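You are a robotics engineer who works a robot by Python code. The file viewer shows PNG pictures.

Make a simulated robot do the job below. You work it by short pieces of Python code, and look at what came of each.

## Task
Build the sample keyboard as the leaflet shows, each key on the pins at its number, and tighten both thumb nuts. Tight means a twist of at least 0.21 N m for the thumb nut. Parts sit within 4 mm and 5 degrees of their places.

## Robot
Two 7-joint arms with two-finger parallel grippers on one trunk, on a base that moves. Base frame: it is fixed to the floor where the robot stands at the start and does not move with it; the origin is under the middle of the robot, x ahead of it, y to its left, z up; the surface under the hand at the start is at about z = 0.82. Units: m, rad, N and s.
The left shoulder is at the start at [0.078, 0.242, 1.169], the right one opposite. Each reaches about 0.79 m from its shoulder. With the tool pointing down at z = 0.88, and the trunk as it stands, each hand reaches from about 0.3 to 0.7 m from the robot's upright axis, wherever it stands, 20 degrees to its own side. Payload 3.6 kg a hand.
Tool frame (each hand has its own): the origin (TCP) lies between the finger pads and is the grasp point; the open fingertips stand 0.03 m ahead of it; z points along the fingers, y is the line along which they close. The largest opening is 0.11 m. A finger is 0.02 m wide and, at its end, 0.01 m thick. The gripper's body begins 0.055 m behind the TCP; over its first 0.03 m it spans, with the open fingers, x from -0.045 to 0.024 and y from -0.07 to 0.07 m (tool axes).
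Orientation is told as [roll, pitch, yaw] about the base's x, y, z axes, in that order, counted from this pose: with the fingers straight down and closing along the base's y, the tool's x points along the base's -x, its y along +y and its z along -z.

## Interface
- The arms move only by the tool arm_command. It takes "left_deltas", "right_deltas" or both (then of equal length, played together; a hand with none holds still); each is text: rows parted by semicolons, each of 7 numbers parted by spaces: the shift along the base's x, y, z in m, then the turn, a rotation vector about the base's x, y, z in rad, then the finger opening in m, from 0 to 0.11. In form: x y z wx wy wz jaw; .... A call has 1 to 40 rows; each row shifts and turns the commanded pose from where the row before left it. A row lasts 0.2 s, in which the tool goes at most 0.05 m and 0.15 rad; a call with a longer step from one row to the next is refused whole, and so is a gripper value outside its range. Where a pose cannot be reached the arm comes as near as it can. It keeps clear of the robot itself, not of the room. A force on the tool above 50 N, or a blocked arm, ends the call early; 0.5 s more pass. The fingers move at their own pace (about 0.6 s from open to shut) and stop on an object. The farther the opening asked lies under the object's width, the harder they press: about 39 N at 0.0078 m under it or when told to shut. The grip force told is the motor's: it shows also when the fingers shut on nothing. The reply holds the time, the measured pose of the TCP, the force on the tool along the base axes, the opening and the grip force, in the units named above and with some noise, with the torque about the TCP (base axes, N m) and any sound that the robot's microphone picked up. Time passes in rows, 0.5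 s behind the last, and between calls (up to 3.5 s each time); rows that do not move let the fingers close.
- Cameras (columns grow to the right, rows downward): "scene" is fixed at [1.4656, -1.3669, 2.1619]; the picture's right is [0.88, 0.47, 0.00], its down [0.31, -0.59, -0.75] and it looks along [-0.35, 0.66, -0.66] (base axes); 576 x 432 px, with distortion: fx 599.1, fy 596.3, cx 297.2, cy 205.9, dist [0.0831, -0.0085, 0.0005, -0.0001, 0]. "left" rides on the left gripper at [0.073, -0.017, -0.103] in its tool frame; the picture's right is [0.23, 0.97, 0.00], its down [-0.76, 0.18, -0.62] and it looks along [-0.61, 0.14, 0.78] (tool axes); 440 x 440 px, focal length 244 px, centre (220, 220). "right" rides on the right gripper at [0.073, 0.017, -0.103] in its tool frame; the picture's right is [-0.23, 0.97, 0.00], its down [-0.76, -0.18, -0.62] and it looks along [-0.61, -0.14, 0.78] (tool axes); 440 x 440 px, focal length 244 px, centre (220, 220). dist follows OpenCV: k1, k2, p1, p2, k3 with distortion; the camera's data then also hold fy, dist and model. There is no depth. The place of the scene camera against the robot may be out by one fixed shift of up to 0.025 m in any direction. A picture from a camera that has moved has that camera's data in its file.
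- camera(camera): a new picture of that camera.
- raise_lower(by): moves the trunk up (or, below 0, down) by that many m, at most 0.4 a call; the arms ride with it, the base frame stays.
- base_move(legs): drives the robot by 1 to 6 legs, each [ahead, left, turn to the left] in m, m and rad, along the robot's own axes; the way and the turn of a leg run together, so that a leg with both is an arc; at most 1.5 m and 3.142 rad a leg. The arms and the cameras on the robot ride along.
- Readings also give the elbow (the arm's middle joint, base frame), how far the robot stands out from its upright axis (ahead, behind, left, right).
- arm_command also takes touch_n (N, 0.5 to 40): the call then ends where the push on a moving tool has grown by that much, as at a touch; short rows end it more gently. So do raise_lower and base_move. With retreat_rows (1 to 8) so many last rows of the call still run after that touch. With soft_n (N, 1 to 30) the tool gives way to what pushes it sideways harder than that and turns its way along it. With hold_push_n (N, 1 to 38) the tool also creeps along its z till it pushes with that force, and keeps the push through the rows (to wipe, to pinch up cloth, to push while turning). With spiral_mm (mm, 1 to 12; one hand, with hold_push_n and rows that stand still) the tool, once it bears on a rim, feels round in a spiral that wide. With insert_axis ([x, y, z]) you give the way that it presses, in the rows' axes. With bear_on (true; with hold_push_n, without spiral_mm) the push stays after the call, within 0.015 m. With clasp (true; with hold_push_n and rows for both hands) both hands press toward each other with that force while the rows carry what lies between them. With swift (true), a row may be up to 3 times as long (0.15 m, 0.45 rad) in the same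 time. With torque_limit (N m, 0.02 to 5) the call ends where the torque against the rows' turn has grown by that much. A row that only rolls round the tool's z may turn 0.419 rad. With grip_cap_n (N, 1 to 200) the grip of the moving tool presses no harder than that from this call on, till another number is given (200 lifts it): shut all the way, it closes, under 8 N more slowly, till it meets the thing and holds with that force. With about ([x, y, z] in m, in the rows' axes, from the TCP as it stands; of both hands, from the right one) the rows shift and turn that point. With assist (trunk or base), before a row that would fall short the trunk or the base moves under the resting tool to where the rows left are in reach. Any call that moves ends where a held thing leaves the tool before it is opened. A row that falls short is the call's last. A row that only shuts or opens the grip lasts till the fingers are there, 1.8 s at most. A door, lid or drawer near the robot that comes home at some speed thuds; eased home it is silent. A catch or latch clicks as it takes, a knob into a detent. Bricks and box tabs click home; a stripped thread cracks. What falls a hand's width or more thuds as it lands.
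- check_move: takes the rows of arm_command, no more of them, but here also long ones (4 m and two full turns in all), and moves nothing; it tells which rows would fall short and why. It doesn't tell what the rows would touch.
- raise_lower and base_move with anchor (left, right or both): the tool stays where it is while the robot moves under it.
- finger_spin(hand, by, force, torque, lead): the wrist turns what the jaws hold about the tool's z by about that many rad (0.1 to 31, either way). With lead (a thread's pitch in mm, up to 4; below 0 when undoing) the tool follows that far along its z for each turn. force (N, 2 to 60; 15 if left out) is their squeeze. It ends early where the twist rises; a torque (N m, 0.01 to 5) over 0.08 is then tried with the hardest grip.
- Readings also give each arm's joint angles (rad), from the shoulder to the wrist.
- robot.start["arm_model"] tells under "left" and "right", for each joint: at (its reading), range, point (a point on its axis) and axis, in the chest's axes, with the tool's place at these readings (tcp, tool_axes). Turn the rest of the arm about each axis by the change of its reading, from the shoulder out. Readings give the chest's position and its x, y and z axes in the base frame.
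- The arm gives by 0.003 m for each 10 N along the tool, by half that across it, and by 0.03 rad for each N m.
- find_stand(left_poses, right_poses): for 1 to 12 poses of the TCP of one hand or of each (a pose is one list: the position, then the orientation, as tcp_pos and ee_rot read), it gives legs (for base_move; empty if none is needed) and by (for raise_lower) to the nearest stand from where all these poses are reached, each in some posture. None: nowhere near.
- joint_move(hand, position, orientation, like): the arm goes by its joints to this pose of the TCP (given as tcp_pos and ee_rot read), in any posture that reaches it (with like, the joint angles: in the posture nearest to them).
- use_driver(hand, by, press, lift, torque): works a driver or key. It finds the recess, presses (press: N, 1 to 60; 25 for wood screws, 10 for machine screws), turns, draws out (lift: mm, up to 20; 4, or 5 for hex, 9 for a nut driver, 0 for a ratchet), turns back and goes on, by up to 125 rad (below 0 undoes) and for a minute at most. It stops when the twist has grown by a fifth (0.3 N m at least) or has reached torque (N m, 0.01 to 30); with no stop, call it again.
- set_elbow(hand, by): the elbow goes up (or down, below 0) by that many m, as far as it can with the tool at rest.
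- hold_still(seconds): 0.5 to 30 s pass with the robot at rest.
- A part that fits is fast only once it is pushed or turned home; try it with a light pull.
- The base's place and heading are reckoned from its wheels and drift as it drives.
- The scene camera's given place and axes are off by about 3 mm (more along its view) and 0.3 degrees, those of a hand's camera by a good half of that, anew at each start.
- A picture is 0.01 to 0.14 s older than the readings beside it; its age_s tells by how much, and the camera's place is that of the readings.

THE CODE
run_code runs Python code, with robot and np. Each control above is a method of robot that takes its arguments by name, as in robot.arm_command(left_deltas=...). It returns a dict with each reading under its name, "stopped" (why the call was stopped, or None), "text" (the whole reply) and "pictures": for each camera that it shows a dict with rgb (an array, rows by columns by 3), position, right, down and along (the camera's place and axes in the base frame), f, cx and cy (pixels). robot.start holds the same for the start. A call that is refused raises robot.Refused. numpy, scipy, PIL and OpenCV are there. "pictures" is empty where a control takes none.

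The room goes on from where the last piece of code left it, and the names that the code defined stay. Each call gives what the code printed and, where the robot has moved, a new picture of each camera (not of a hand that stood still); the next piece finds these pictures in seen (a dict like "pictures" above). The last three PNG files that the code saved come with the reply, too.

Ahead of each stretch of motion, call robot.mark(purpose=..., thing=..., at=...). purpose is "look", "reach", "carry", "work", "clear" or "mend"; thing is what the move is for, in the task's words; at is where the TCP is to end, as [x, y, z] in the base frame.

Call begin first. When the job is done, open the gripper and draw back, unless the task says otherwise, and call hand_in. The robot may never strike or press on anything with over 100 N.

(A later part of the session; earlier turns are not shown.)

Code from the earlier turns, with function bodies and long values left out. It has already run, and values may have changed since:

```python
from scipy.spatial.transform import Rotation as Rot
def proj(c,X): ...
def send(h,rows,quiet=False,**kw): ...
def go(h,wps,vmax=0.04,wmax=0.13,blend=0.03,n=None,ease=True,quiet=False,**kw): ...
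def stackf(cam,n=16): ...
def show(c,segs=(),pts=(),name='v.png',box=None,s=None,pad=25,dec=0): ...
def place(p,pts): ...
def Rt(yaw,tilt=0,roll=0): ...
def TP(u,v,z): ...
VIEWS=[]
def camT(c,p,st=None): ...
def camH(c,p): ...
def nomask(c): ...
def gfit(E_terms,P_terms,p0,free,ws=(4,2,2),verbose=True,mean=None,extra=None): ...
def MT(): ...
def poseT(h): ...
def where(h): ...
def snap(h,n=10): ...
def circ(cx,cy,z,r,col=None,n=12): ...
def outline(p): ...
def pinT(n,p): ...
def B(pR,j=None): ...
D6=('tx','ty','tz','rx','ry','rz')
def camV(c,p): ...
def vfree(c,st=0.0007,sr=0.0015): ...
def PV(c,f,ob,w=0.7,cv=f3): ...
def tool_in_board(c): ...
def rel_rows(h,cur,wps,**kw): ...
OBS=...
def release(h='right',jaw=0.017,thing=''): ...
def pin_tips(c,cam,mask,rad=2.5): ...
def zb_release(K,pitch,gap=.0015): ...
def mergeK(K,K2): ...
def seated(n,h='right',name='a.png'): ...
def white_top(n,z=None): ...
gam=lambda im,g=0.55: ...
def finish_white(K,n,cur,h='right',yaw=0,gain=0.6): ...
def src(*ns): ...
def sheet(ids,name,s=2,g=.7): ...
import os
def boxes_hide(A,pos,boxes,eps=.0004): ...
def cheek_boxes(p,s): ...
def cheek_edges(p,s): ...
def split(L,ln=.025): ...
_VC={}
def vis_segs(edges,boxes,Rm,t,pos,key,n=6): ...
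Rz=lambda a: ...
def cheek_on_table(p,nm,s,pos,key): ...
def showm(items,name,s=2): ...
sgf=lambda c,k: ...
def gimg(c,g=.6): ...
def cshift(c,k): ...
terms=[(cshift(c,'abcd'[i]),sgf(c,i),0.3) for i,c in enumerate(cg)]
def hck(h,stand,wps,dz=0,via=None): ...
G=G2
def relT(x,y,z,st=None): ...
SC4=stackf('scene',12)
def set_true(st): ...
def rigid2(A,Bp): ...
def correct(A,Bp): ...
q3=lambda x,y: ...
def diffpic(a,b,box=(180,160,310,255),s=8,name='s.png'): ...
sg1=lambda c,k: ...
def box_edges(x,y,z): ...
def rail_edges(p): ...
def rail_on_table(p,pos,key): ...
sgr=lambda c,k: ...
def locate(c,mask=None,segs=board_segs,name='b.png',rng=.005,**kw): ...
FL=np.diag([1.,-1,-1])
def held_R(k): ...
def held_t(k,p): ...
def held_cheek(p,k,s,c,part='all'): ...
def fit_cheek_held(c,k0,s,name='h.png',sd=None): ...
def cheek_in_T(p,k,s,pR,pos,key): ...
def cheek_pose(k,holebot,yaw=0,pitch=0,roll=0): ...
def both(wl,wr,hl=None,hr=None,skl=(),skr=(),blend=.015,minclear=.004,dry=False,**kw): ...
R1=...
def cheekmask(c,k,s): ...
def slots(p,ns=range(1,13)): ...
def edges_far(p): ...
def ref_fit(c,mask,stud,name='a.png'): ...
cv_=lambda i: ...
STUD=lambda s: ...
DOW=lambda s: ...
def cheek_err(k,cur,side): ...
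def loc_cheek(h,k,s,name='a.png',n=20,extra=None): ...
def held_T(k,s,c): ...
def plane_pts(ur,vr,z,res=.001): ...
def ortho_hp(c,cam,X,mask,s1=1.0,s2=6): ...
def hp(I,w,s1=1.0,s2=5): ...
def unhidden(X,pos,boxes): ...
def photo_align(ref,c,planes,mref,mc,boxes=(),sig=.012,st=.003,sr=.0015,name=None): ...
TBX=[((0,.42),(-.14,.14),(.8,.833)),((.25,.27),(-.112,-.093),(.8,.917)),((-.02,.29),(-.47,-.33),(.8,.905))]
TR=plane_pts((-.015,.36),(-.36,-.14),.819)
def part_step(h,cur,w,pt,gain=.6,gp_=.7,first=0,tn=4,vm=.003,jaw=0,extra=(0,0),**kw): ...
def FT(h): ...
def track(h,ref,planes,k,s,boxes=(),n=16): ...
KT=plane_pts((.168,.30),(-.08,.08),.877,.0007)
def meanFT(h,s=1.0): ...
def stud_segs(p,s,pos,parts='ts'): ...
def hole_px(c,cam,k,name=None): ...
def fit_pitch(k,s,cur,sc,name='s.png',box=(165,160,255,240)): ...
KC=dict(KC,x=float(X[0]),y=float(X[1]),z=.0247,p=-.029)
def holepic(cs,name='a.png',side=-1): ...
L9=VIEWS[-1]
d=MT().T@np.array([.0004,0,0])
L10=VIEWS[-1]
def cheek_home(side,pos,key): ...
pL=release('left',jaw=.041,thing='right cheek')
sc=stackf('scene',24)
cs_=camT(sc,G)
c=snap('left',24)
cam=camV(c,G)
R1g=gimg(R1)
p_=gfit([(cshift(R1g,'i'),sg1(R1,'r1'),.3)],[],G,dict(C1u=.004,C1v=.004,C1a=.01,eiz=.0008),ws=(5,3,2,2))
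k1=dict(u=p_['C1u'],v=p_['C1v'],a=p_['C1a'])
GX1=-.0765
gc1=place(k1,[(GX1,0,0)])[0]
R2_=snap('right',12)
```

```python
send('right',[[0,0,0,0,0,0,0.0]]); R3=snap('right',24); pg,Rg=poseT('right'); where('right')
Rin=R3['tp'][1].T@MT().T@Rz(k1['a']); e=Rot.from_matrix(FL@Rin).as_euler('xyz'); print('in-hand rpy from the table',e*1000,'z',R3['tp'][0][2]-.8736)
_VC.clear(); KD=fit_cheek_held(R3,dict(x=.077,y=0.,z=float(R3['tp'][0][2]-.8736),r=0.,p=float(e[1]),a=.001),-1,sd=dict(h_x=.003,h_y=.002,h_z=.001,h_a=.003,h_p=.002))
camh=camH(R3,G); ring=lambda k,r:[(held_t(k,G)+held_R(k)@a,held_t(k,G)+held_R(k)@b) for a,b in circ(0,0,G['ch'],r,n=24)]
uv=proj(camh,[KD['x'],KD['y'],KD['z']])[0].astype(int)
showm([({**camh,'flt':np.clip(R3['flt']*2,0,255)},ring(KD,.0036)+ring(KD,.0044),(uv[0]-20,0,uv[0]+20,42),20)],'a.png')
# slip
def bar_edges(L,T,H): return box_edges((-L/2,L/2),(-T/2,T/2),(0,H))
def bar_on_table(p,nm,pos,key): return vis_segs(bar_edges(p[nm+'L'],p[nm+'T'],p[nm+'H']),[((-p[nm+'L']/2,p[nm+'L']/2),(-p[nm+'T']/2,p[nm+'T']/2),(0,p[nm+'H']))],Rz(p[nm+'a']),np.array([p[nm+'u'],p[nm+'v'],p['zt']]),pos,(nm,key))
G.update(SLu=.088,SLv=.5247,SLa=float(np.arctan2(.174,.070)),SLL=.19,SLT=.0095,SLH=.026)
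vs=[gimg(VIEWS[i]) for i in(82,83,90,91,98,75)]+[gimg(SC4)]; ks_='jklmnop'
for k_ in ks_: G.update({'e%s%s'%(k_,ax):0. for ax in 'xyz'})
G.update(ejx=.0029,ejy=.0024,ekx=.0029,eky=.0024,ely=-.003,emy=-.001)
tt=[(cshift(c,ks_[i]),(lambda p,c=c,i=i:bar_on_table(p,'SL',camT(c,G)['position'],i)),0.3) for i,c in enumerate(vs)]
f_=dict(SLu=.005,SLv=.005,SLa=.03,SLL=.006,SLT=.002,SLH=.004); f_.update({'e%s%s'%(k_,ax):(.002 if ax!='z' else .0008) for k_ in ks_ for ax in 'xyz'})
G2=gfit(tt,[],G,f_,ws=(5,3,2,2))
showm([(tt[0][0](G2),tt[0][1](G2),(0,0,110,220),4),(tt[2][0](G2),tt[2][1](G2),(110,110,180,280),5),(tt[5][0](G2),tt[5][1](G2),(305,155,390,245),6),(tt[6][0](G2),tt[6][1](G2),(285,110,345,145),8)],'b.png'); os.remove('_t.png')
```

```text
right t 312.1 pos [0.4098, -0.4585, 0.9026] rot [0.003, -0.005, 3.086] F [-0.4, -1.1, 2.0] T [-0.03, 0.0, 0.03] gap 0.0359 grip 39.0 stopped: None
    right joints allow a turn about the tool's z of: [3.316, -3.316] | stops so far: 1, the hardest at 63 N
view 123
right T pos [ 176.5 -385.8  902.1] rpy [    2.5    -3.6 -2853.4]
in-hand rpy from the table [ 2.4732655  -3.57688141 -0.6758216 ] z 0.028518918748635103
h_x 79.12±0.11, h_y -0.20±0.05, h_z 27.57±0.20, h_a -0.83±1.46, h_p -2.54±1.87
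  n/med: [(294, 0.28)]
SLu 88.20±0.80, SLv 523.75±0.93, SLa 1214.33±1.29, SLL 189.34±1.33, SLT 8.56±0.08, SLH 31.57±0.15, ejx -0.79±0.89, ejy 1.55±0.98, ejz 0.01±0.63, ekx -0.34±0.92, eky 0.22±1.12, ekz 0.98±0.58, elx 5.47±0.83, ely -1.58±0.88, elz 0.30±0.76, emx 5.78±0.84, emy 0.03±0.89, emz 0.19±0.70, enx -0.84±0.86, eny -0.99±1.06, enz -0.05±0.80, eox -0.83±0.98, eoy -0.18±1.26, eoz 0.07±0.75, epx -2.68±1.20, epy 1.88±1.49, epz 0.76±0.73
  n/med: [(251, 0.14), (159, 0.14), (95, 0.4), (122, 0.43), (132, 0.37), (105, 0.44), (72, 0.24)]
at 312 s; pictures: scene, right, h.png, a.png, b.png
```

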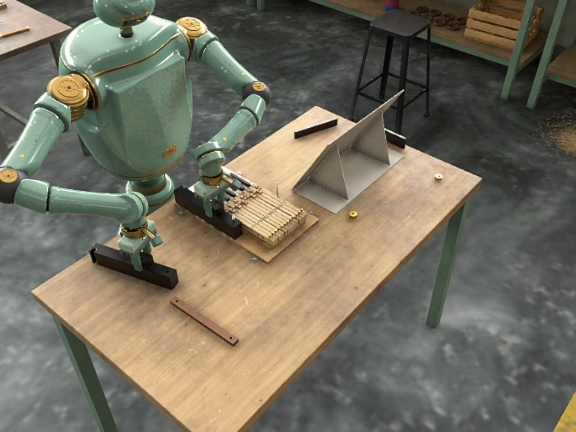

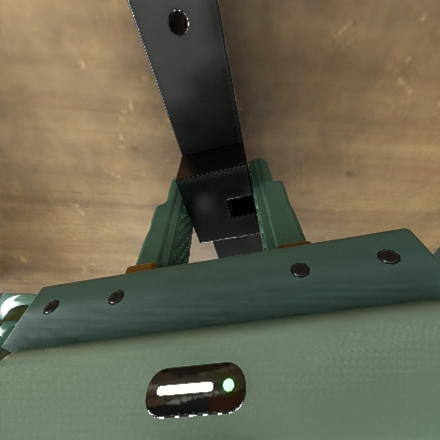

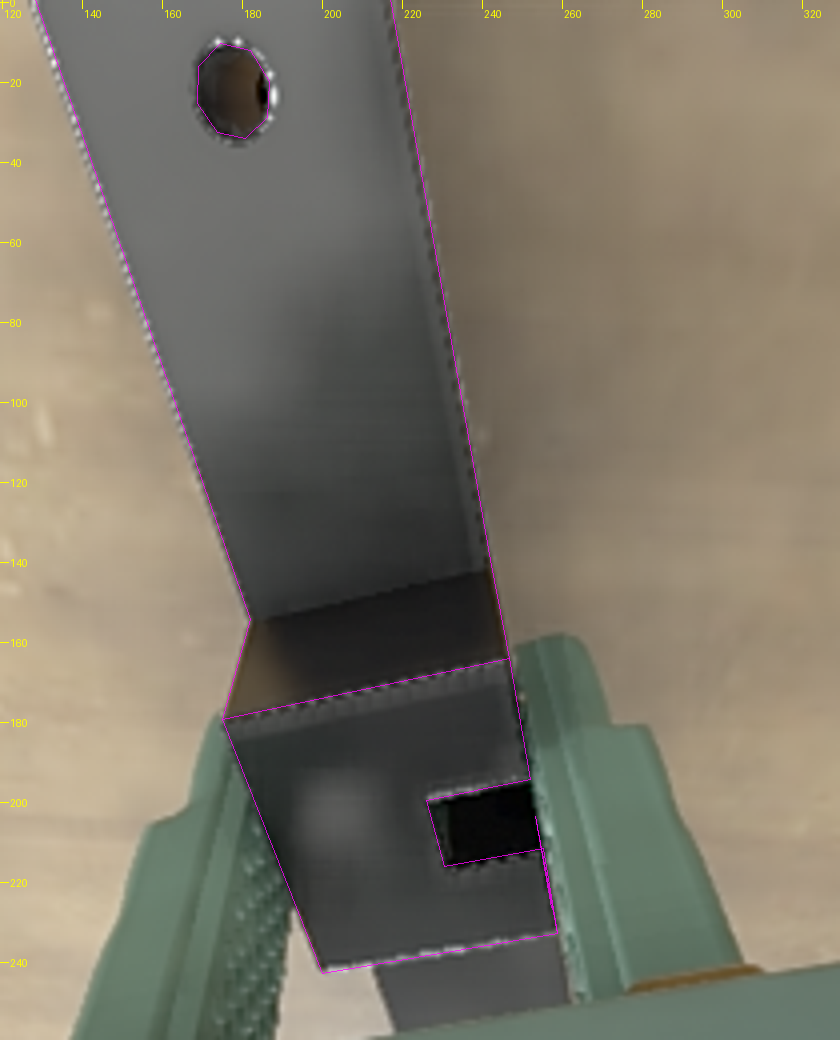

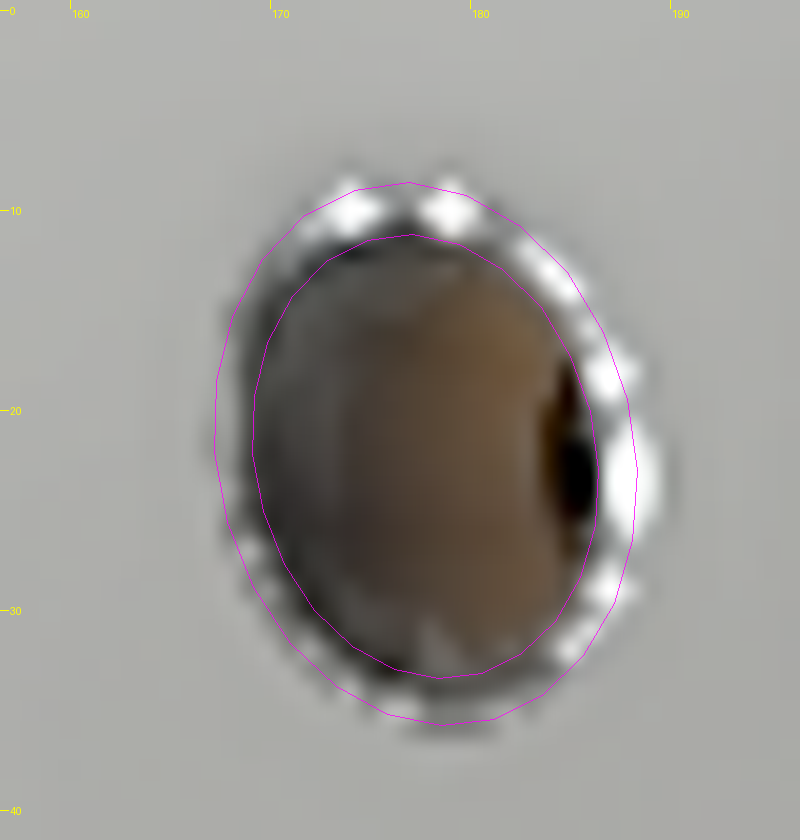

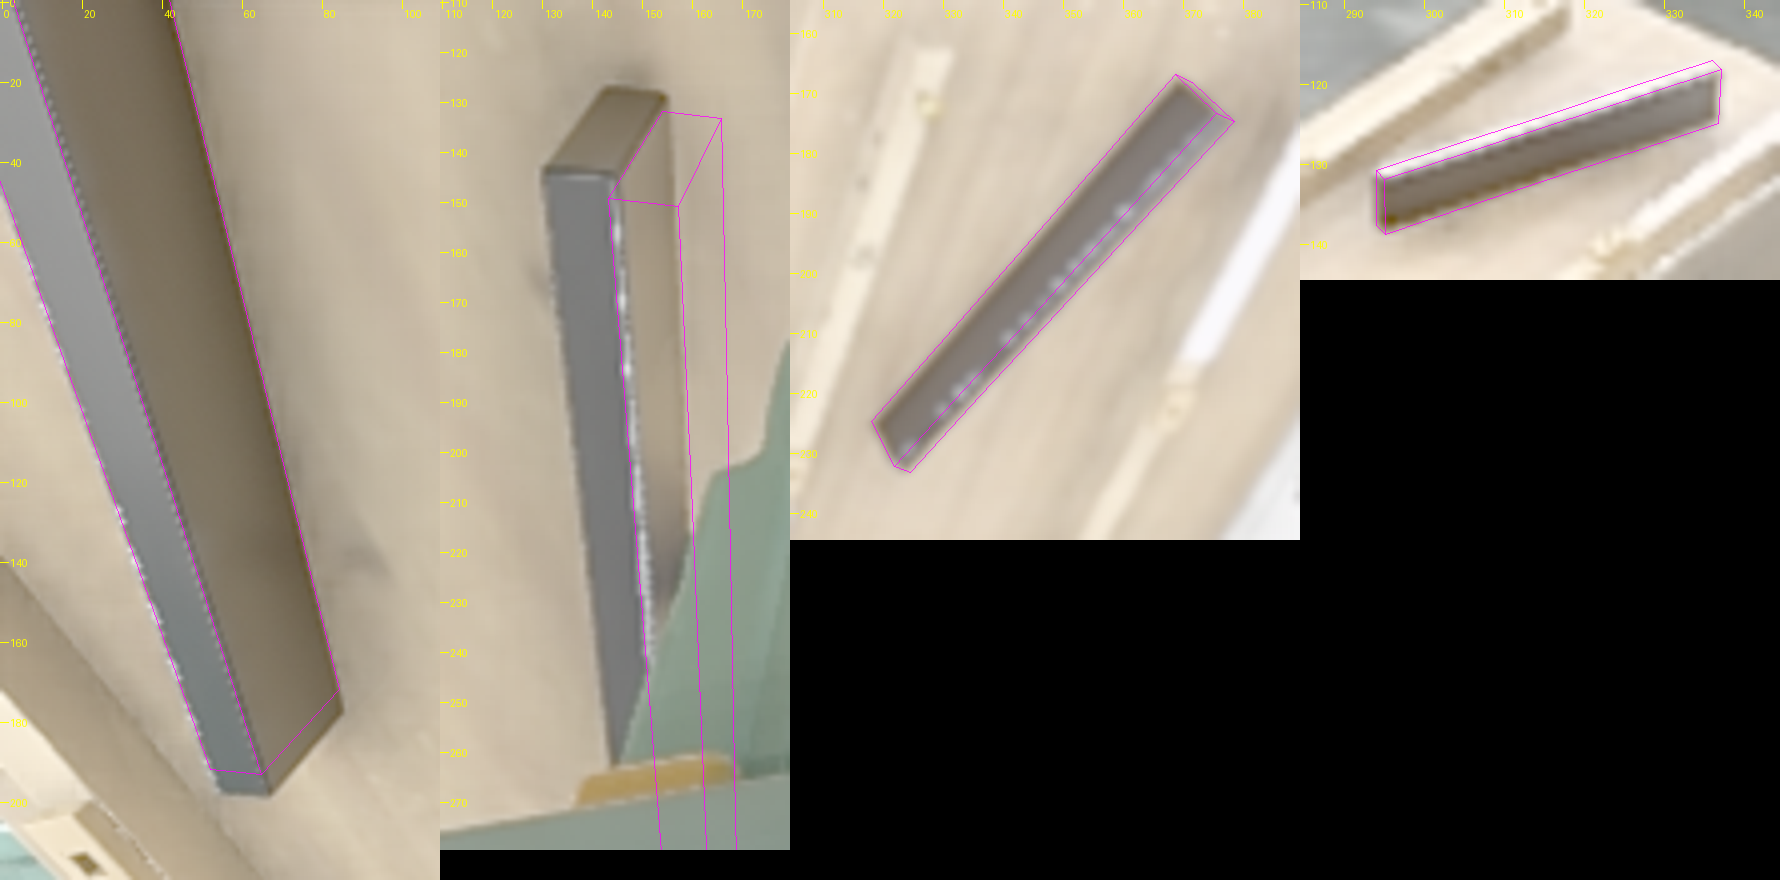

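```python
KD.update(x=.07897,y=-.00015,z=.0278,p=-.003,a=0.)
G3={**G2,'elx':-.0025,'emx':-.0022,'ely':-.003,'emy':-.0015,'SLL':.192,'SLv':G2['SLv']-.0015,'SLu':G2['SLu']-.0006}
G2=gfit(tt,[],G3,f_,ws=(5,3,2,2),mean={k_:0. for k_ in f_ if k_[0]=='e'})
showm([(tt[0][0](G2),tt[0][1](G2),(0,0,110,220),4),(tt[2][0](G2),tt[2][1](G2),(110,110,180,280),5),(tt[5][0](G2),tt[5][1](G2),(305,155,390,245),6),(tt[6][0](G2),tt[6][1](G2),(285,110,345,145),8)],'b.png')
# slot floors of the cheek, in view 40 and in the scene picture
def floor_segs(nm,s,zs,which):
    x0,x1,dp=(G['cs0'],G['cs1'],G['csd']) if which=='front' else (G['ct0'],G['ct1'],G['ctd']); w=G['cw']; out=[]
    for z in zs: out+=[tuple(Rz(G[nm+'a'])@np.array(q_)+[G[nm+'u'],G[nm+'v'],G['zt']] for q_ in((x0,s*w,z),(x1,s*w,z)))]
    return out
c40=terms[1][0](G); c22=camT(VIEWS[22],G); c97=camT(VIEWS[97],G)
showm([(c40,floor_segs('C2',1,[0,.005,.01,.015,.02],'front'),(60,110,120,170),12),(camT(SC4,G),floor_segs('C1',-1,[0,.01,.02],'front')+floor_segs('C1',-1,[.04,.05,.06],'boss'),(84,240,150,275),14)],'a.png'); os.remove('_t.png')
```

```text
SLu 88.85±0.80, SLv 520.75±0.94, SLa 1215.40±1.13, SLL 191.23±1.51, SLT 8.47±0.08, SLH 31.76±0.14, ejx 1.11±0.88, ejy 2.26±0.89, ejz -0.07±0.62, ekx 1.52±0.89, eky 0.60±0.89, ekz 0.97±0.56, elx -0.17±0.84, ely 0.04±0.87, elz -0.62±0.74, emx 0.00±0.85, emy 1.49±0.88, emz -1.11±0.69, enx 0.16±0.90, eny -2.94±1.28, enz -0.06±0.80, eox -0.53±1.01, eoy -1.94±1.37, eoz 0.35±0.75, epx -2.27±1.22, epy 0.74±1.55, epz 0.50±0.73
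  n/med: [(281, 0.09), (188, 0.16), (131, 0.57), (165, 0.6), (134, 0.4), (113, 0.44), (72, 0.35)]
at 312 s; pictures: b.png, a.png
```

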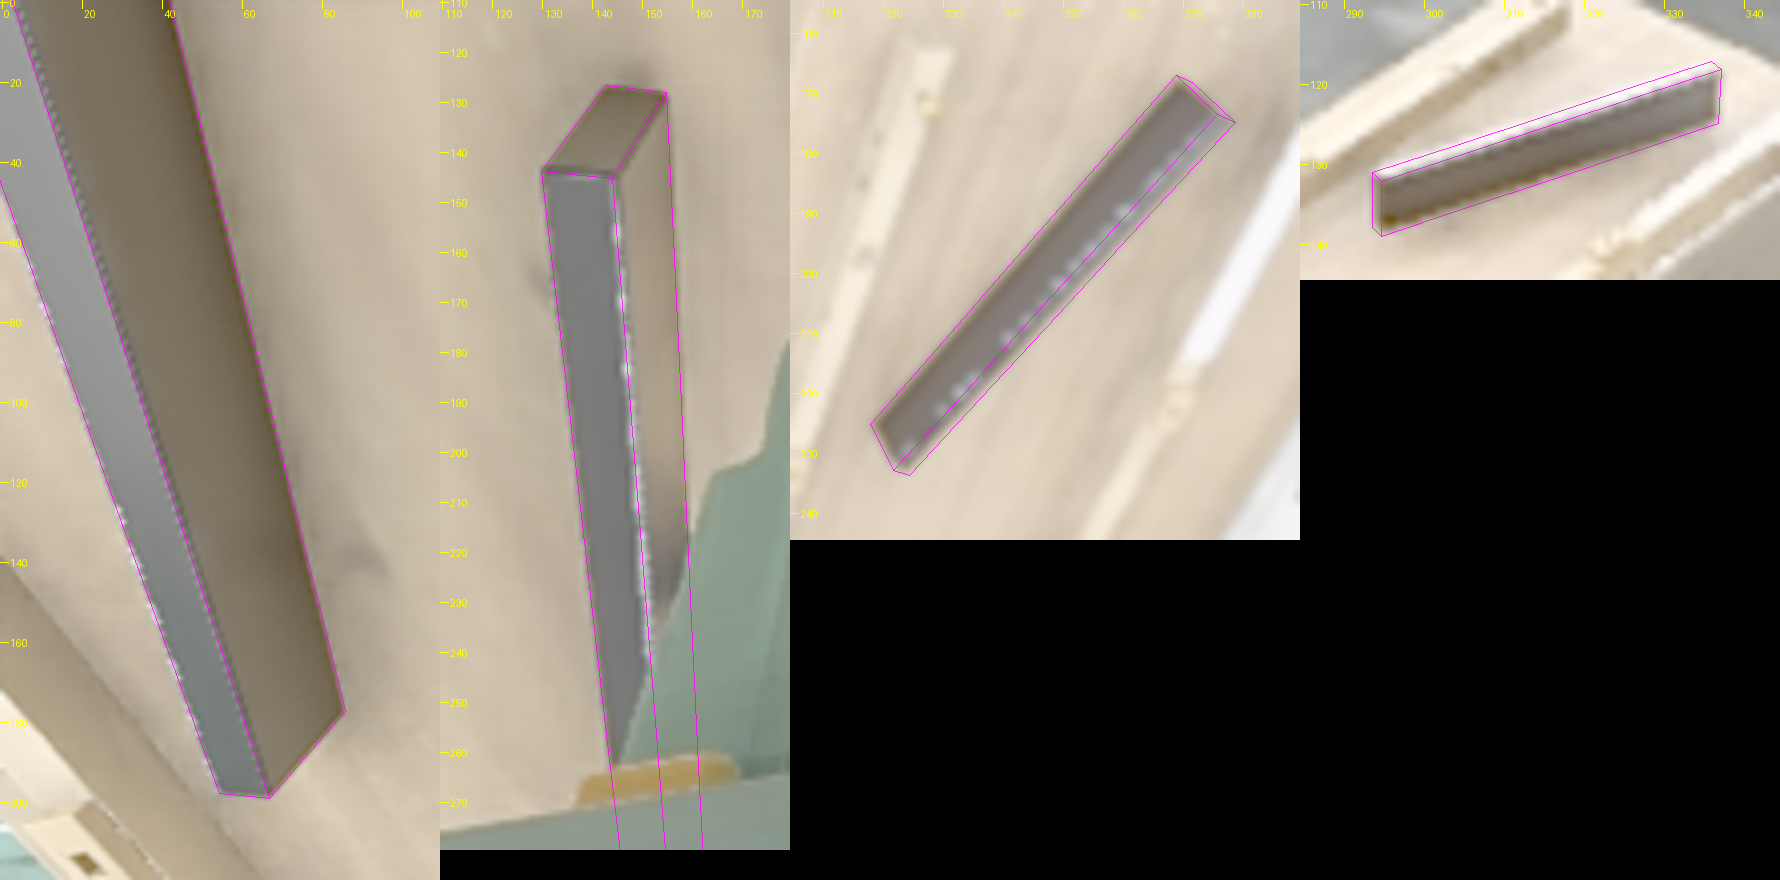

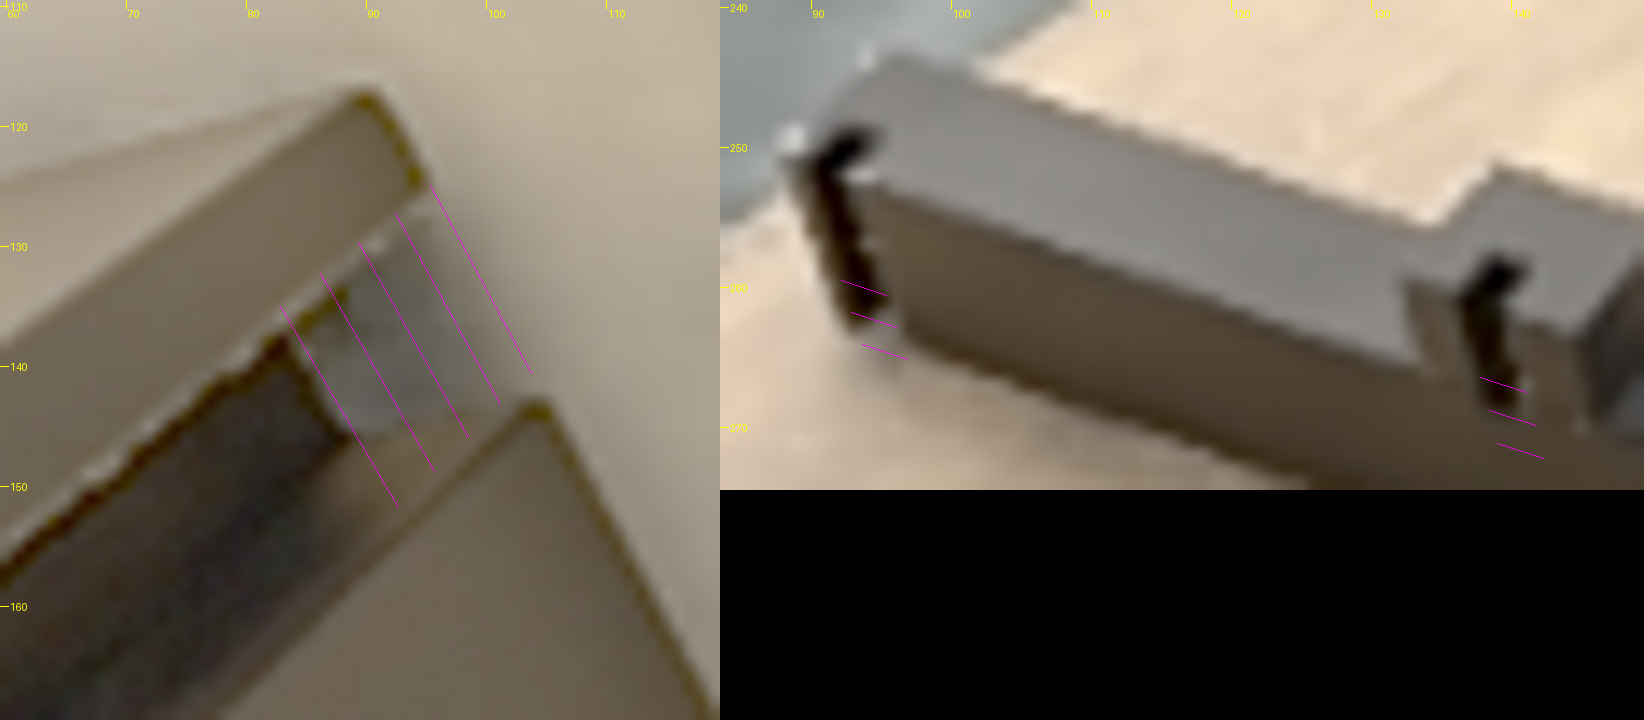

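```python
for k_ in('SLu','SLv','SLa','SLL','SLT','SLH'): G[k_]=G2[k_]
G['SLT']=.0088
for k_ in('C1','C1b'): OBS.pop(k_)
OBS['slip']=(dict(u=G['SLu'],v=G['SLv'],a=G['SLa']),(-.096,.096),(-.0045,.0045),(.82,.851))
DS=.068; gs=place(OBS['slip'][0],[(G['SLL']/2-DS,0,0)])[0]; print(gs)
CHP1=np.array([(x+.079,y,.0825-z) for x in np.linspace(-.258,.019,12) for y in(-.0175,.0175) for z in(0,.055)])
v1=cheek_pose(KD,(.272,.048,.934))
wr=[(TP(pg[0],pg[1],.96),None,0),(TP(.19,-.29,1.025),Rt(-2.95),0),(TP(v1[0][0],v1[0][1]-.04,1.025),B(v1)[1],0),B(v1,0)]
wl=[(TP(pL[0],pL[1],.985),Rt(np.pi),.041),(TP(.15,.20,1.0),Rt(-2.5),.03),(TP(gs[0],gs[1]-.02,.96),Rt(G['SLa']-np.pi),.026),(TP(gs[0],gs[1],.908),None,.026)]
robot.mark(purpose='carry',thing='left cheek',at=TP(.182,.102,.913).tolist())
r=both(wl,wr,hr=CHP1,skl=('CR','CRb','keys','pins'))
if r:
    where('left'); where('right'); R4=snap('right',24); LS=snap('left',24)
    R4['mask2']=cheekmask(R4,KD,-1)
    show({**camT(R4,G),'rgb':gam(R4['flt'],.8)},outline(G)+stud_segs(G,1,camT(R4,G)['position'])+slots(G),name='a.png',box=(0,0,440,290),s=3)
    showm([(camT(LS,G),bar_on_table(G,'SL',camT(LS,G)['position'],'ls'),(110,0,350,280),4)],'b.png'); os.remove('_t.png')
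```

```text
[0.09846114 0.54664332 0.        ]
clear(mm,row): {'hand-slip': (33, 21)}
clear(mm,row): {'held-studL': (39, 21), 'held-studR': (27, 15), 'held-pins': (47, 21), 'held-keys': (45, 21), 'held-CRb': (28, 15), 'held-torso': (32, 16)}
21 every row is in reach
left t 317.3 pos [0.6553, 0.4458, 0.9096] rot [0.007, 0.002, -2.276] F [0.5, 1.0, 0.6] T [0.01, -0.02, -0.01] gap 0.0267 grip 0.0 stopped: None
    left joints allow a turn about the tool's z of: [1.222, -4.538] | right joints allow a turn about the tool's z of: [2.269, -4.014] | stops so far: 1, the hardest at 63 N
right t 317.3 pos [0.5725, -0.0569, 1.0168] rot [-0.001, -0.001, 2.798] F [-0.1, 0.9, -3.3] T [-0.05, -0.09, -0.01] gap 0.0359 grip 38.9 stopped: None
    left joints allow a turn about the tool's z of: [1.222, -4.538] | right joints allow a turn about the tool's z of: [2.269, -4.014] | stops so far: 1, the hardest at 63 N
elbow [-0.15  0.49  1.23] arm axis to leaflet 0.266 q [1.26, 1.504, -1.644, 1.461, 1.953, -1.279, -1.679]
elbow [ 0.15 -0.24  1.19] arm axis to leaflet 0.272 q [1.454, -0.059, -1.471, 1.408, -2.464, 2.016, 0.836]
left T pos [ 99.8 548.7 909.4] rpy [    7.6     4.  -1926.9]
right T pos [ 194.7   48.9 1015.2] rpy [  -1.8   -1.8 3139.9]
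view 124
view 125
at 317 s; pictures: scene, right, left, a.png, b.png
```

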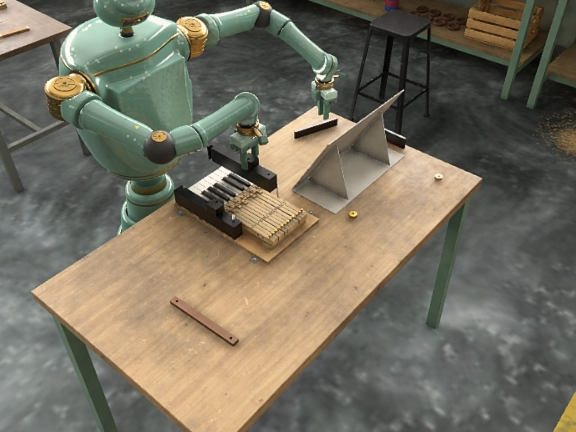

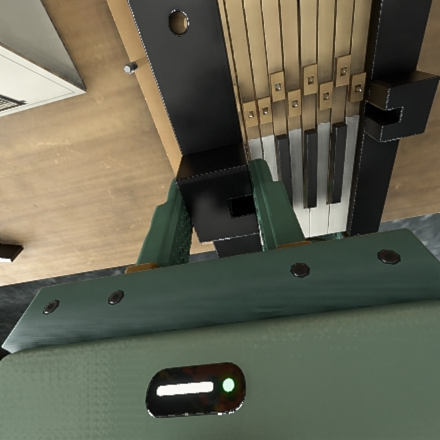

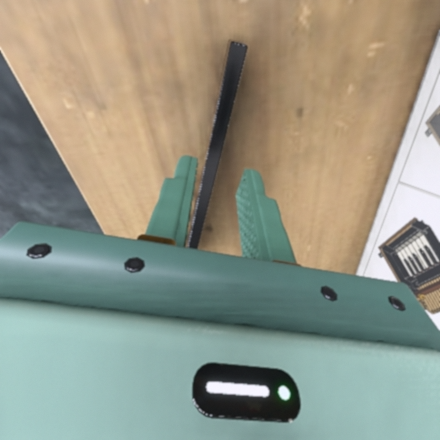

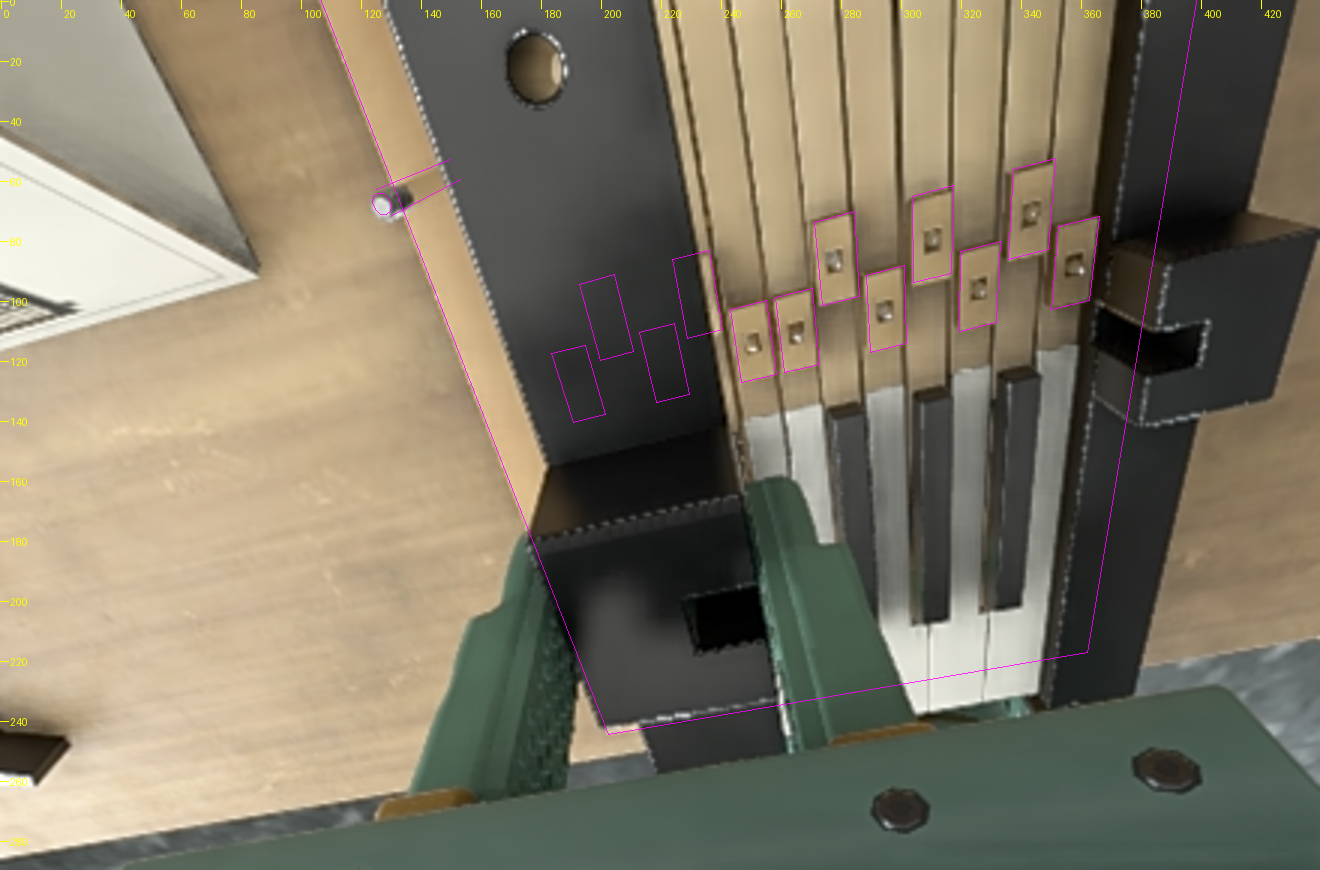

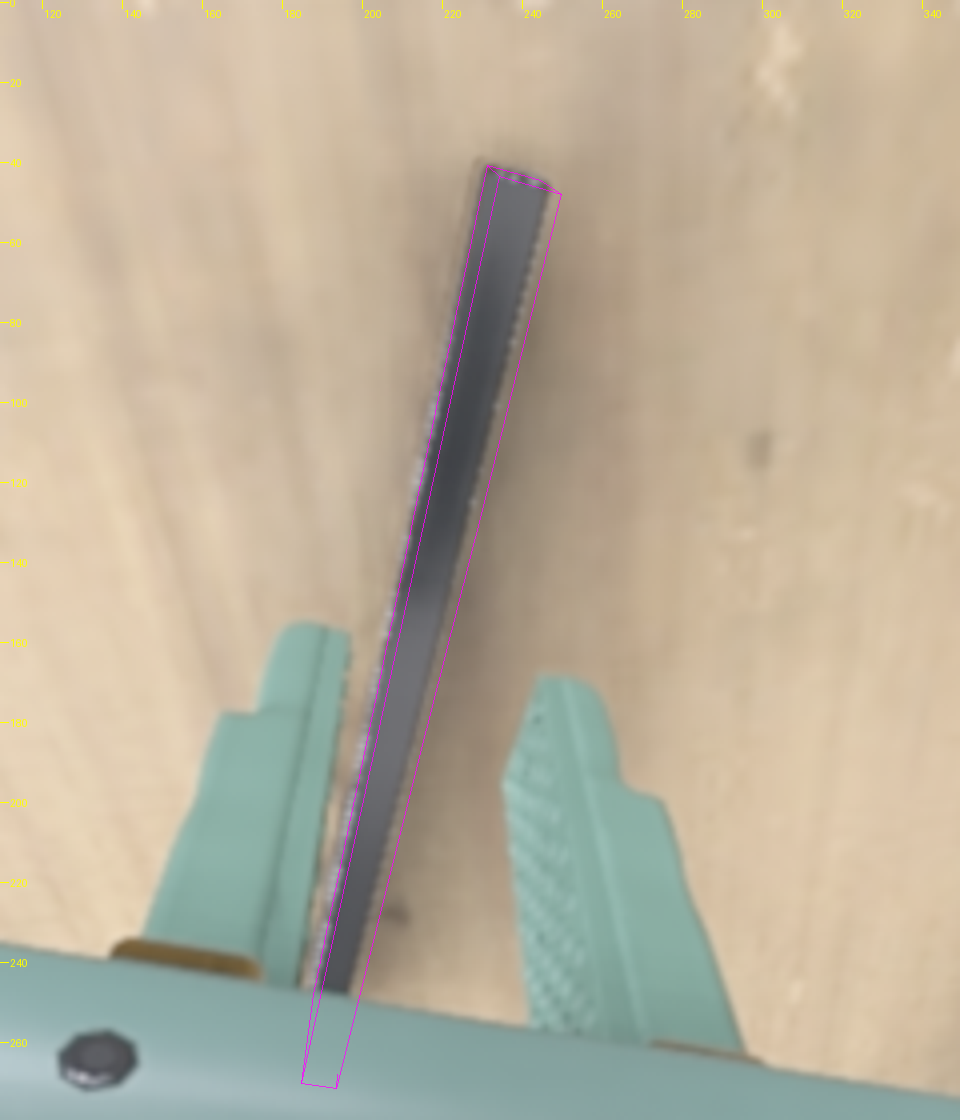

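```python
m=R4['mask2'].copy(); cb_={**R4,'mask':m}; fr=vfree(R4,.003,.0015); p_={**G,**{k_:0. for k_ in fr}}
f=lambda p:[e for e in edges_far(p) if e[0][1]>0]+slots(p,range(5,13))
tips=pin_tips(R4,camT(R4,G),m,rad=3); print(list(tips))
p_=gfit([(lambda p:camV(cb_,p),f,.2)],[PV(R4,pinT,tips,0.4,lambda a,b:(a,b))],p_,fr,ws=(3,2,2))
for k_ in fr: G[k_]=p_[k_]
cam=camV(R4,G); f2=lambda p:circ(G['su']+p['du_'],G['sv']+p['dv_'],G['sz'],p['sr_'],n=12)
p_=gfit([(lambda p:nomask(cam),f2,.4)],[],{**G,'du_':0.,'dv_':0.,'sr_':.0022},dict(du_=.002,dv_=.002,sr_=.0005),ws=(2,1.5))
uv=proj(cam,[G['su'],G['sv'],G['sz']])[0].astype(int); camh=camH(R4,G); uh=proj(camh,[KD['x'],KD['y'],KD['z']])[0].astype(int)
showm([(cam,f2(p_)+stud_segs(G,1,cam['position'],'s'),(uv[0]-10,uv[1]-16,uv[0]+26,uv[1]+14),22),({**camh,'flt':np.clip(R4['flt']*2,0,255)},ring(KD,.0036)+ring(KD,.0044),(uh[0]-20,0,uh[0]+20,42),20)],'a.png'); os.remove('_t.png')
K_=fit_cheek_held(R4,KD,-1,name=None); cur=tool_in_board(R4); cheek_err(KD,cur,1)
```

```text
[5, 6, 7, 8, 9, 10, 11, 12]
V124tx 0.17±0.40, V124ty -0.88±0.41, V124tz -0.47±0.34, V124rx 0.73±1.38, V124ry -0.02±1.47, V124rz 0.19±1.32
  n/med: [(390, 0.25), (16, 0.25)]
du_ -0.45±0.21, dv_ -0.48±0.23, sr_ 2.02±0.15
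  n/med: [(12, 0.17)]
h_x 79.29±0.11, h_y -0.14±0.06, h_z 27.34±0.21, h_a -1.36±1.63, h_p 3.91±2.90
  n/med: [(293, 0.17)]
hole bottom off stud [ 13.02 -53.96] z 932.2 | off dowel [ 13.04 -53.7 ] z 932.0 | rpy [ 2.6 -1.2 -1.5]
at 317 s; pictures: a.png
```

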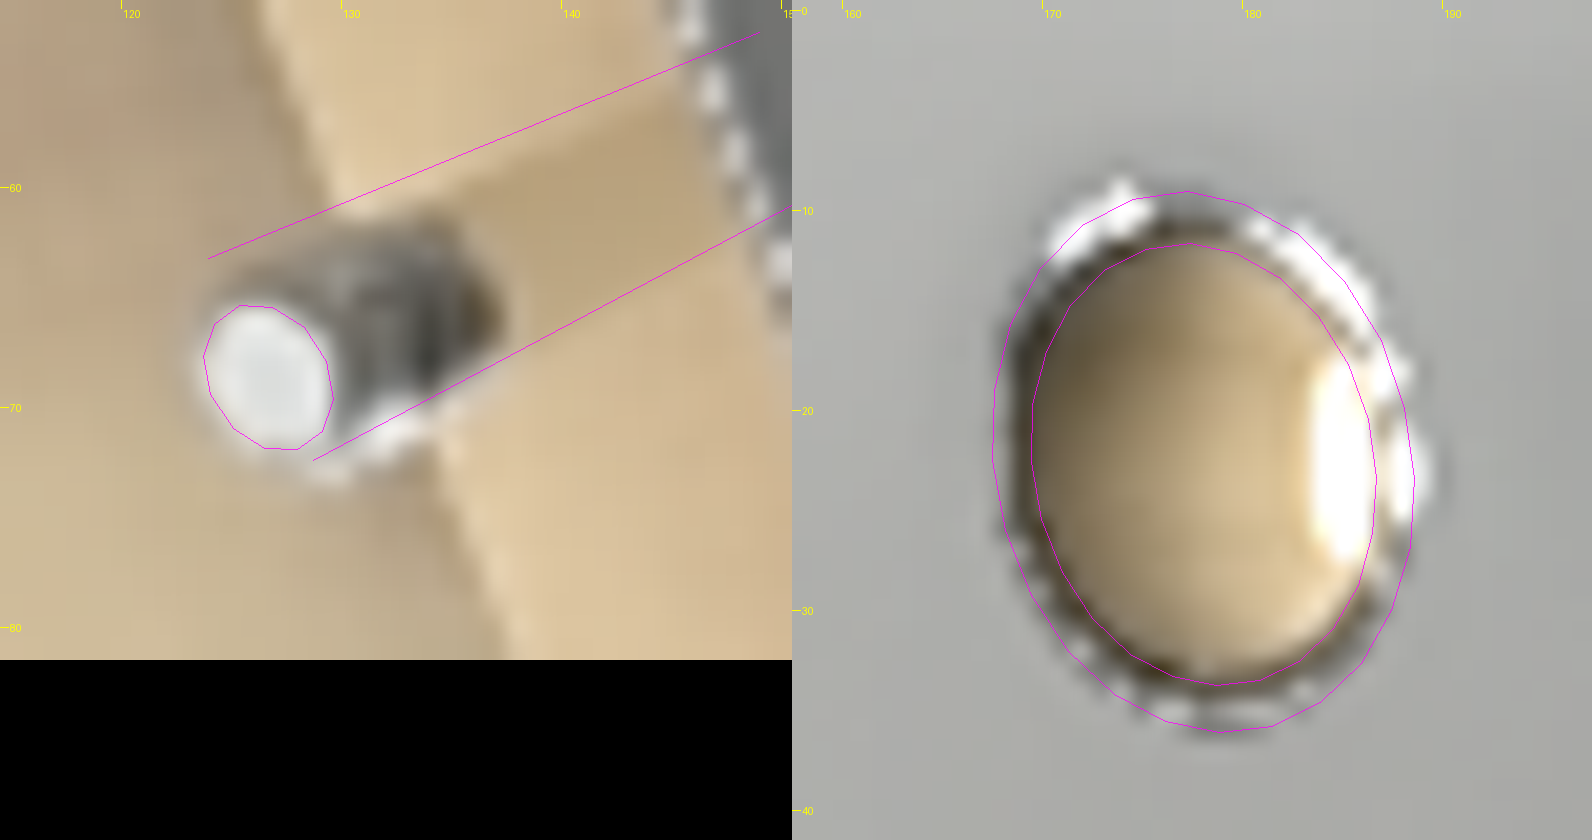

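```python
SOFF={1:np.array([-.00045,-.0005]),-1:np.zeros(2)}
STUD=lambda s:np.array([G['su'],s*G['sv']])+SOFF[s]; DOW=lambda s:np.array([.085,s*G['sv']])+SOFF[s]
KD.update(p=-.005)
w=cheek_pose(KD,(*STUD(1),.9190)); wm=(w[0]+[.002,-.008,.008],w[1])
r=send('right',rel_rows('right',cur,[(*wm,0),(*w,0)],vmax=.015,blend=.004))
TL=plane_pts((-.015,.235),(.145,.40),.819); KT=plane_pts((.168,.30),(-.075,.08),.877,.0007)
BXL=[((0,.42),(-.14,.14),(.8,.833)),((.25,.27),(.093,.112),(.8,.917))]
c=snap('right',16); c['mask2']=cheekmask(c,KD,-1)
for j,a in enumerate(D6): G['V%d'%c['id']+a]=G['V%d'%R4['id']+a] if j<3 else 0.
G.update(photo_align(R4,c,[TL,plane_pts((.232,.30),(-.075,.08),.876,.0007)],R4['mask2'],c['mask2'],BXL[1:],name='a.png')); cur=tool_in_board(c); cheek_err(KD,cur,1); FT('right'); R5=c
G_=dict(G); G.update(photo_align(R4,c,[TL],R4['mask2'],c['mask2'],BXL)); cheek_err(KD,tool_in_board(c),1); G=G_
```

```text
right t 318.7 pos [0.5779, -0.0025, 1.0026] rot [-0.001, -0.001, 2.798] F [0.3, 0.6, -2.3] T [-0.06, -0.1, -0.02] gap 0.0359 grip 38.9 stopped: None
    right joints allow a turn about the tool's z of: [2.269, -4.014] | stops so far: 1, the hardest at 63 N
view 126
photo [ 0.67 -0.56 -1.43 -1.44 -0.77 -1.47] ± [0.26 0.08 0.12 0.29 0.89 0.46] n [38102, 1492] ncc [0.98, 0.98]
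hole bottom off stud [ 0.37 -0.83] z 919.2 | off dowel [-0.08 -0.55] z 918.7 | rpy [ 1.  -2.9 -1.6]
force [ 0.1  0.7 -2.3] torque [-0.02 -0.11 -0.02]
photo [ 0.86 -0.8  -1.77 -0.38 -0.37 -1.02] ± [0.35 0.4  0.53 1.22 1.18 0.74] n [37917] ncc [0.98]
hole bottom off stud [ 0.49 -0.87] z 918.9 | off dowel [ 0.04 -0.66] z 918.4 | rpy [ 2.1 -2.5 -1.1]
at 319 s; pictures: scene, right, a.png
```

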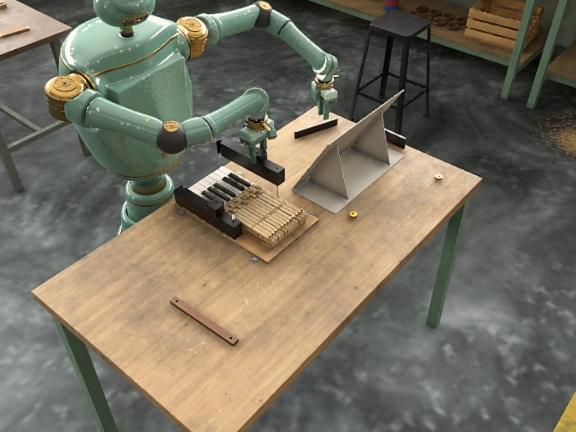

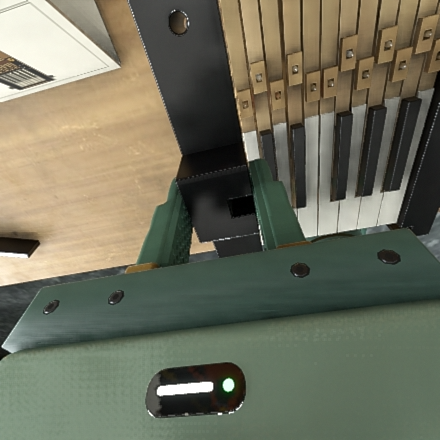

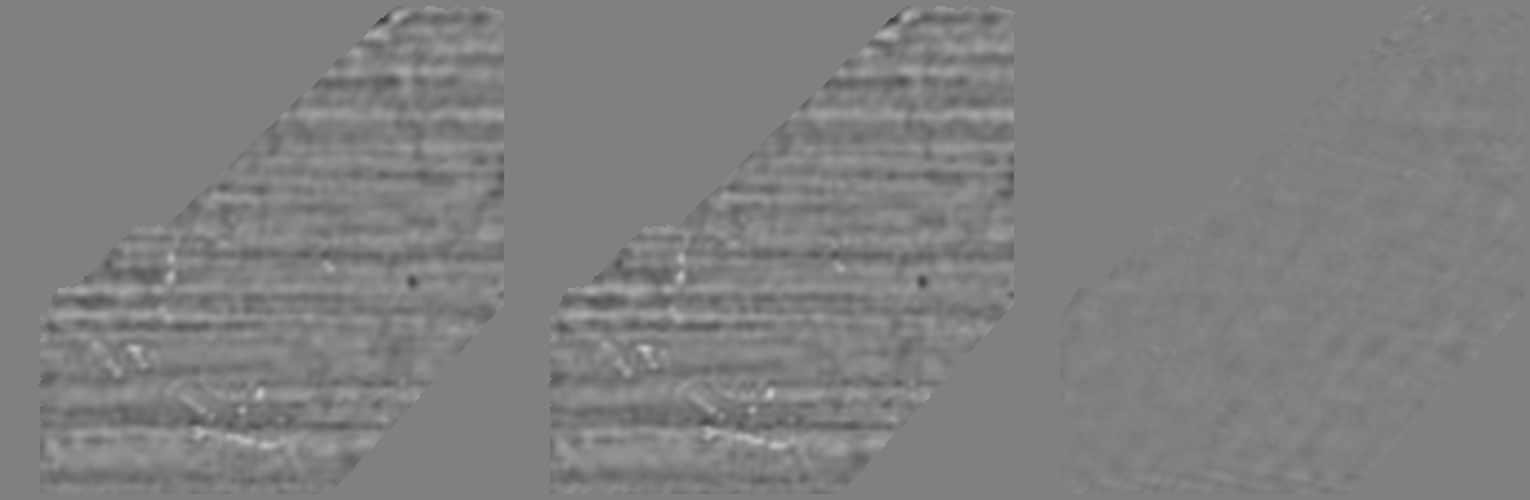

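```python
r=part_step('right',cur,cheek_pose(KD,(*STUD(1),.9005)),held_t(KD,G),gain=0,gp_=.85,first=0,tn=3.5,vm=.003)
cur=track('right',R5,[TL,KT],KD,-1,[],n=16); R6=VIEWS[-1]; holepic([(R6,KD)],side=1)
```

```text
right t 320.7 pos [0.5773, -0.0007, 0.9846] rot [-0.003, -0.002, 2.796] F [0.2, -0.1, -3.3] T [-0.04, -0.09, 0.0] gap 0.0359 grip 39.3 stopped: None
    right joints allow a turn about the tool's z of: [2.269, -4.014] | stops so far: 1, the hardest at 63 N
view 127
photo [-0.98 -2.56 -0.5   2.06 -1.76  0.67] ± [0.08 0.03 0.05 0.14 0.34 0.15] n [37284, 21589] ncc [0.97, 0.95]
hole bottom off stud [-1.01  0.64] z 900.4 | off dowel [-1.46  0.87] z 899.4 | rpy [ 3.1 -5.7 -1.3]
force [ 0.2 -0.  -3.3] torque [-0.01 -0.1   0.  ]
at 321 s; pictures: scene, right, a.png
```

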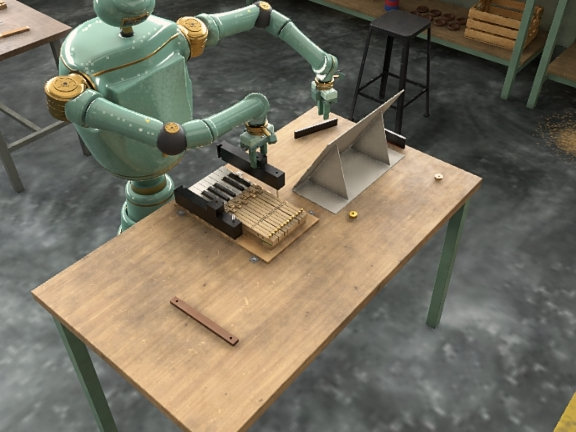

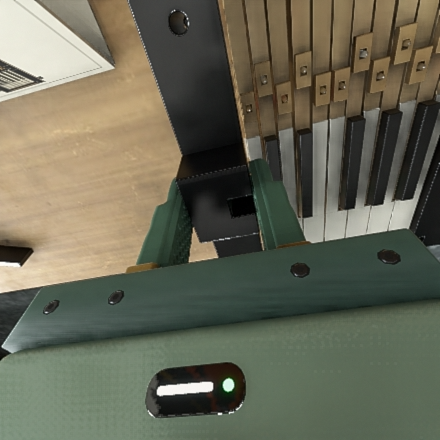

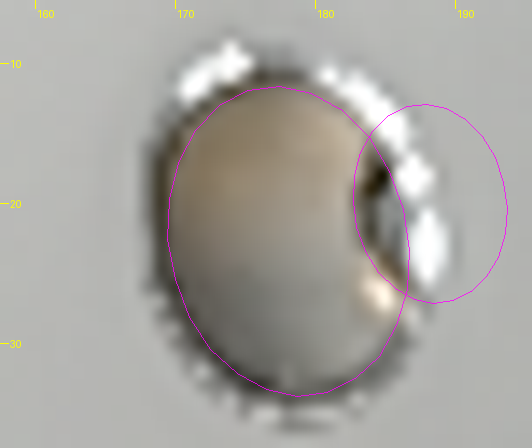

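```python
h='right'
w=cheek_pose(KD,(*STUD(1),0.8990))
robot.mark(purpose='carry',thing='left cheek',at=TP(*cheek_pose(KD,(*STUD(1),0.831))[0]).tolist())
r=part_step(h,cur,w,held_t(KD,G),gain=.5,gp_=.75,first=-.0005,tn=3.5,vm=.001)
cur=track('right',R6,[TL,KT],KD,-1,[])
holepic([(VIEWS[-1] if isinstance(VIEWS,list) else VIEWS[max(VIEWS)],KD)],side=1)
```

```text
right t 321.4 pos [0.5782, -0.0013, 0.984] rot [0.004, -0.008, 2.795] F [-1.2, 0.6, -2.7] T [-0.04, -0.01, 0.02] gap 0.0359 grip 38.6 stopped: None
    right joints allow a turn about the tool's z of: [2.269, -4.014] | stops so far: 1, the hardest at 63 N
view 128
photo [ 1.01  0.34 -1.67 -1.51  2.31 -0.61] ± [0.08 0.03 0.05 0.14 0.33 0.15] n [37642, 21340] ncc [0.97, 0.96]
hole bottom off stud [0.65 0.18] z 899.0 | off dowel [0.21 0.73] z 899.7 | rpy [-7.   4.2 -3.1]
force [-1.3  0.2 -2.7] torque [-0.03 -0.02  0.02]
at 321 s; pictures: scene, a.png
```

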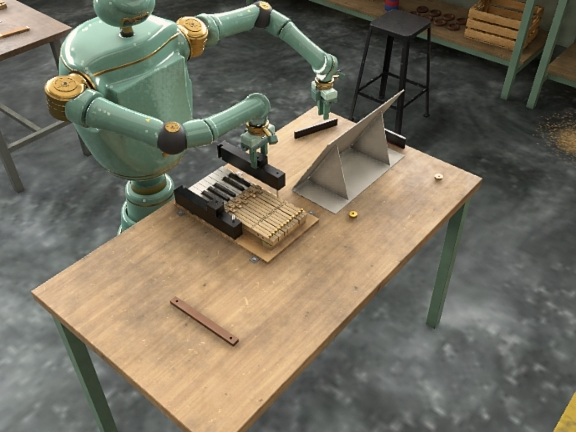

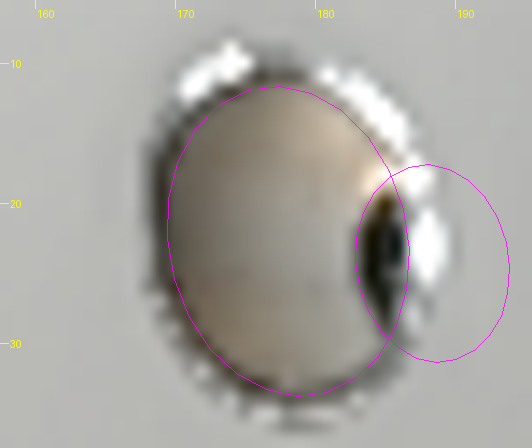

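```python
w=cheek_pose(KD,(*STUD(1),0.8930))
r=part_step(h,cur,w,held_t(KD,G),gain=.3,gp_=.6,first=-.0005,tn=3.5,vm=.0012)
cur=track('right',R6,[TL,KT],KD,-1,[])
holepic([(VIEWS[-1] if isinstance(VIEWS,list) else VIEWS[max(VIEWS)],KD)],side=1)
```

```text
right t 323.0 pos [0.579, -0.002, 0.976] rot [0.004, -0.008, 2.795] F [-0.3, -0.3, -2.9] T [-0.05, -0.11, -0.03] gap 0.0359 grip 39.3 stopped: None
    right joints allow a turn about the tool's z of: [2.269, -4.014] | stops so far: 1, the hardest at 63 N
view 129
photo [-0.1  -0.68 -1.42 -0.17  1.99 -0.4 ] ± [0.07 0.03 0.05 0.13 0.32 0.14] n [36508, 21358] ncc [0.97, 0.96]
hole bottom off stud [ 0.49 -0.47] z 892.3 | off dowel [ 0.05 -0.11] z 892.5 | rpy [-5.2  1.2 -2.1]
force [-0.2 -0.4 -2.9] torque [-0.01 -0.12 -0.03]
at 323 s; pictures: scene, right, a.png
```

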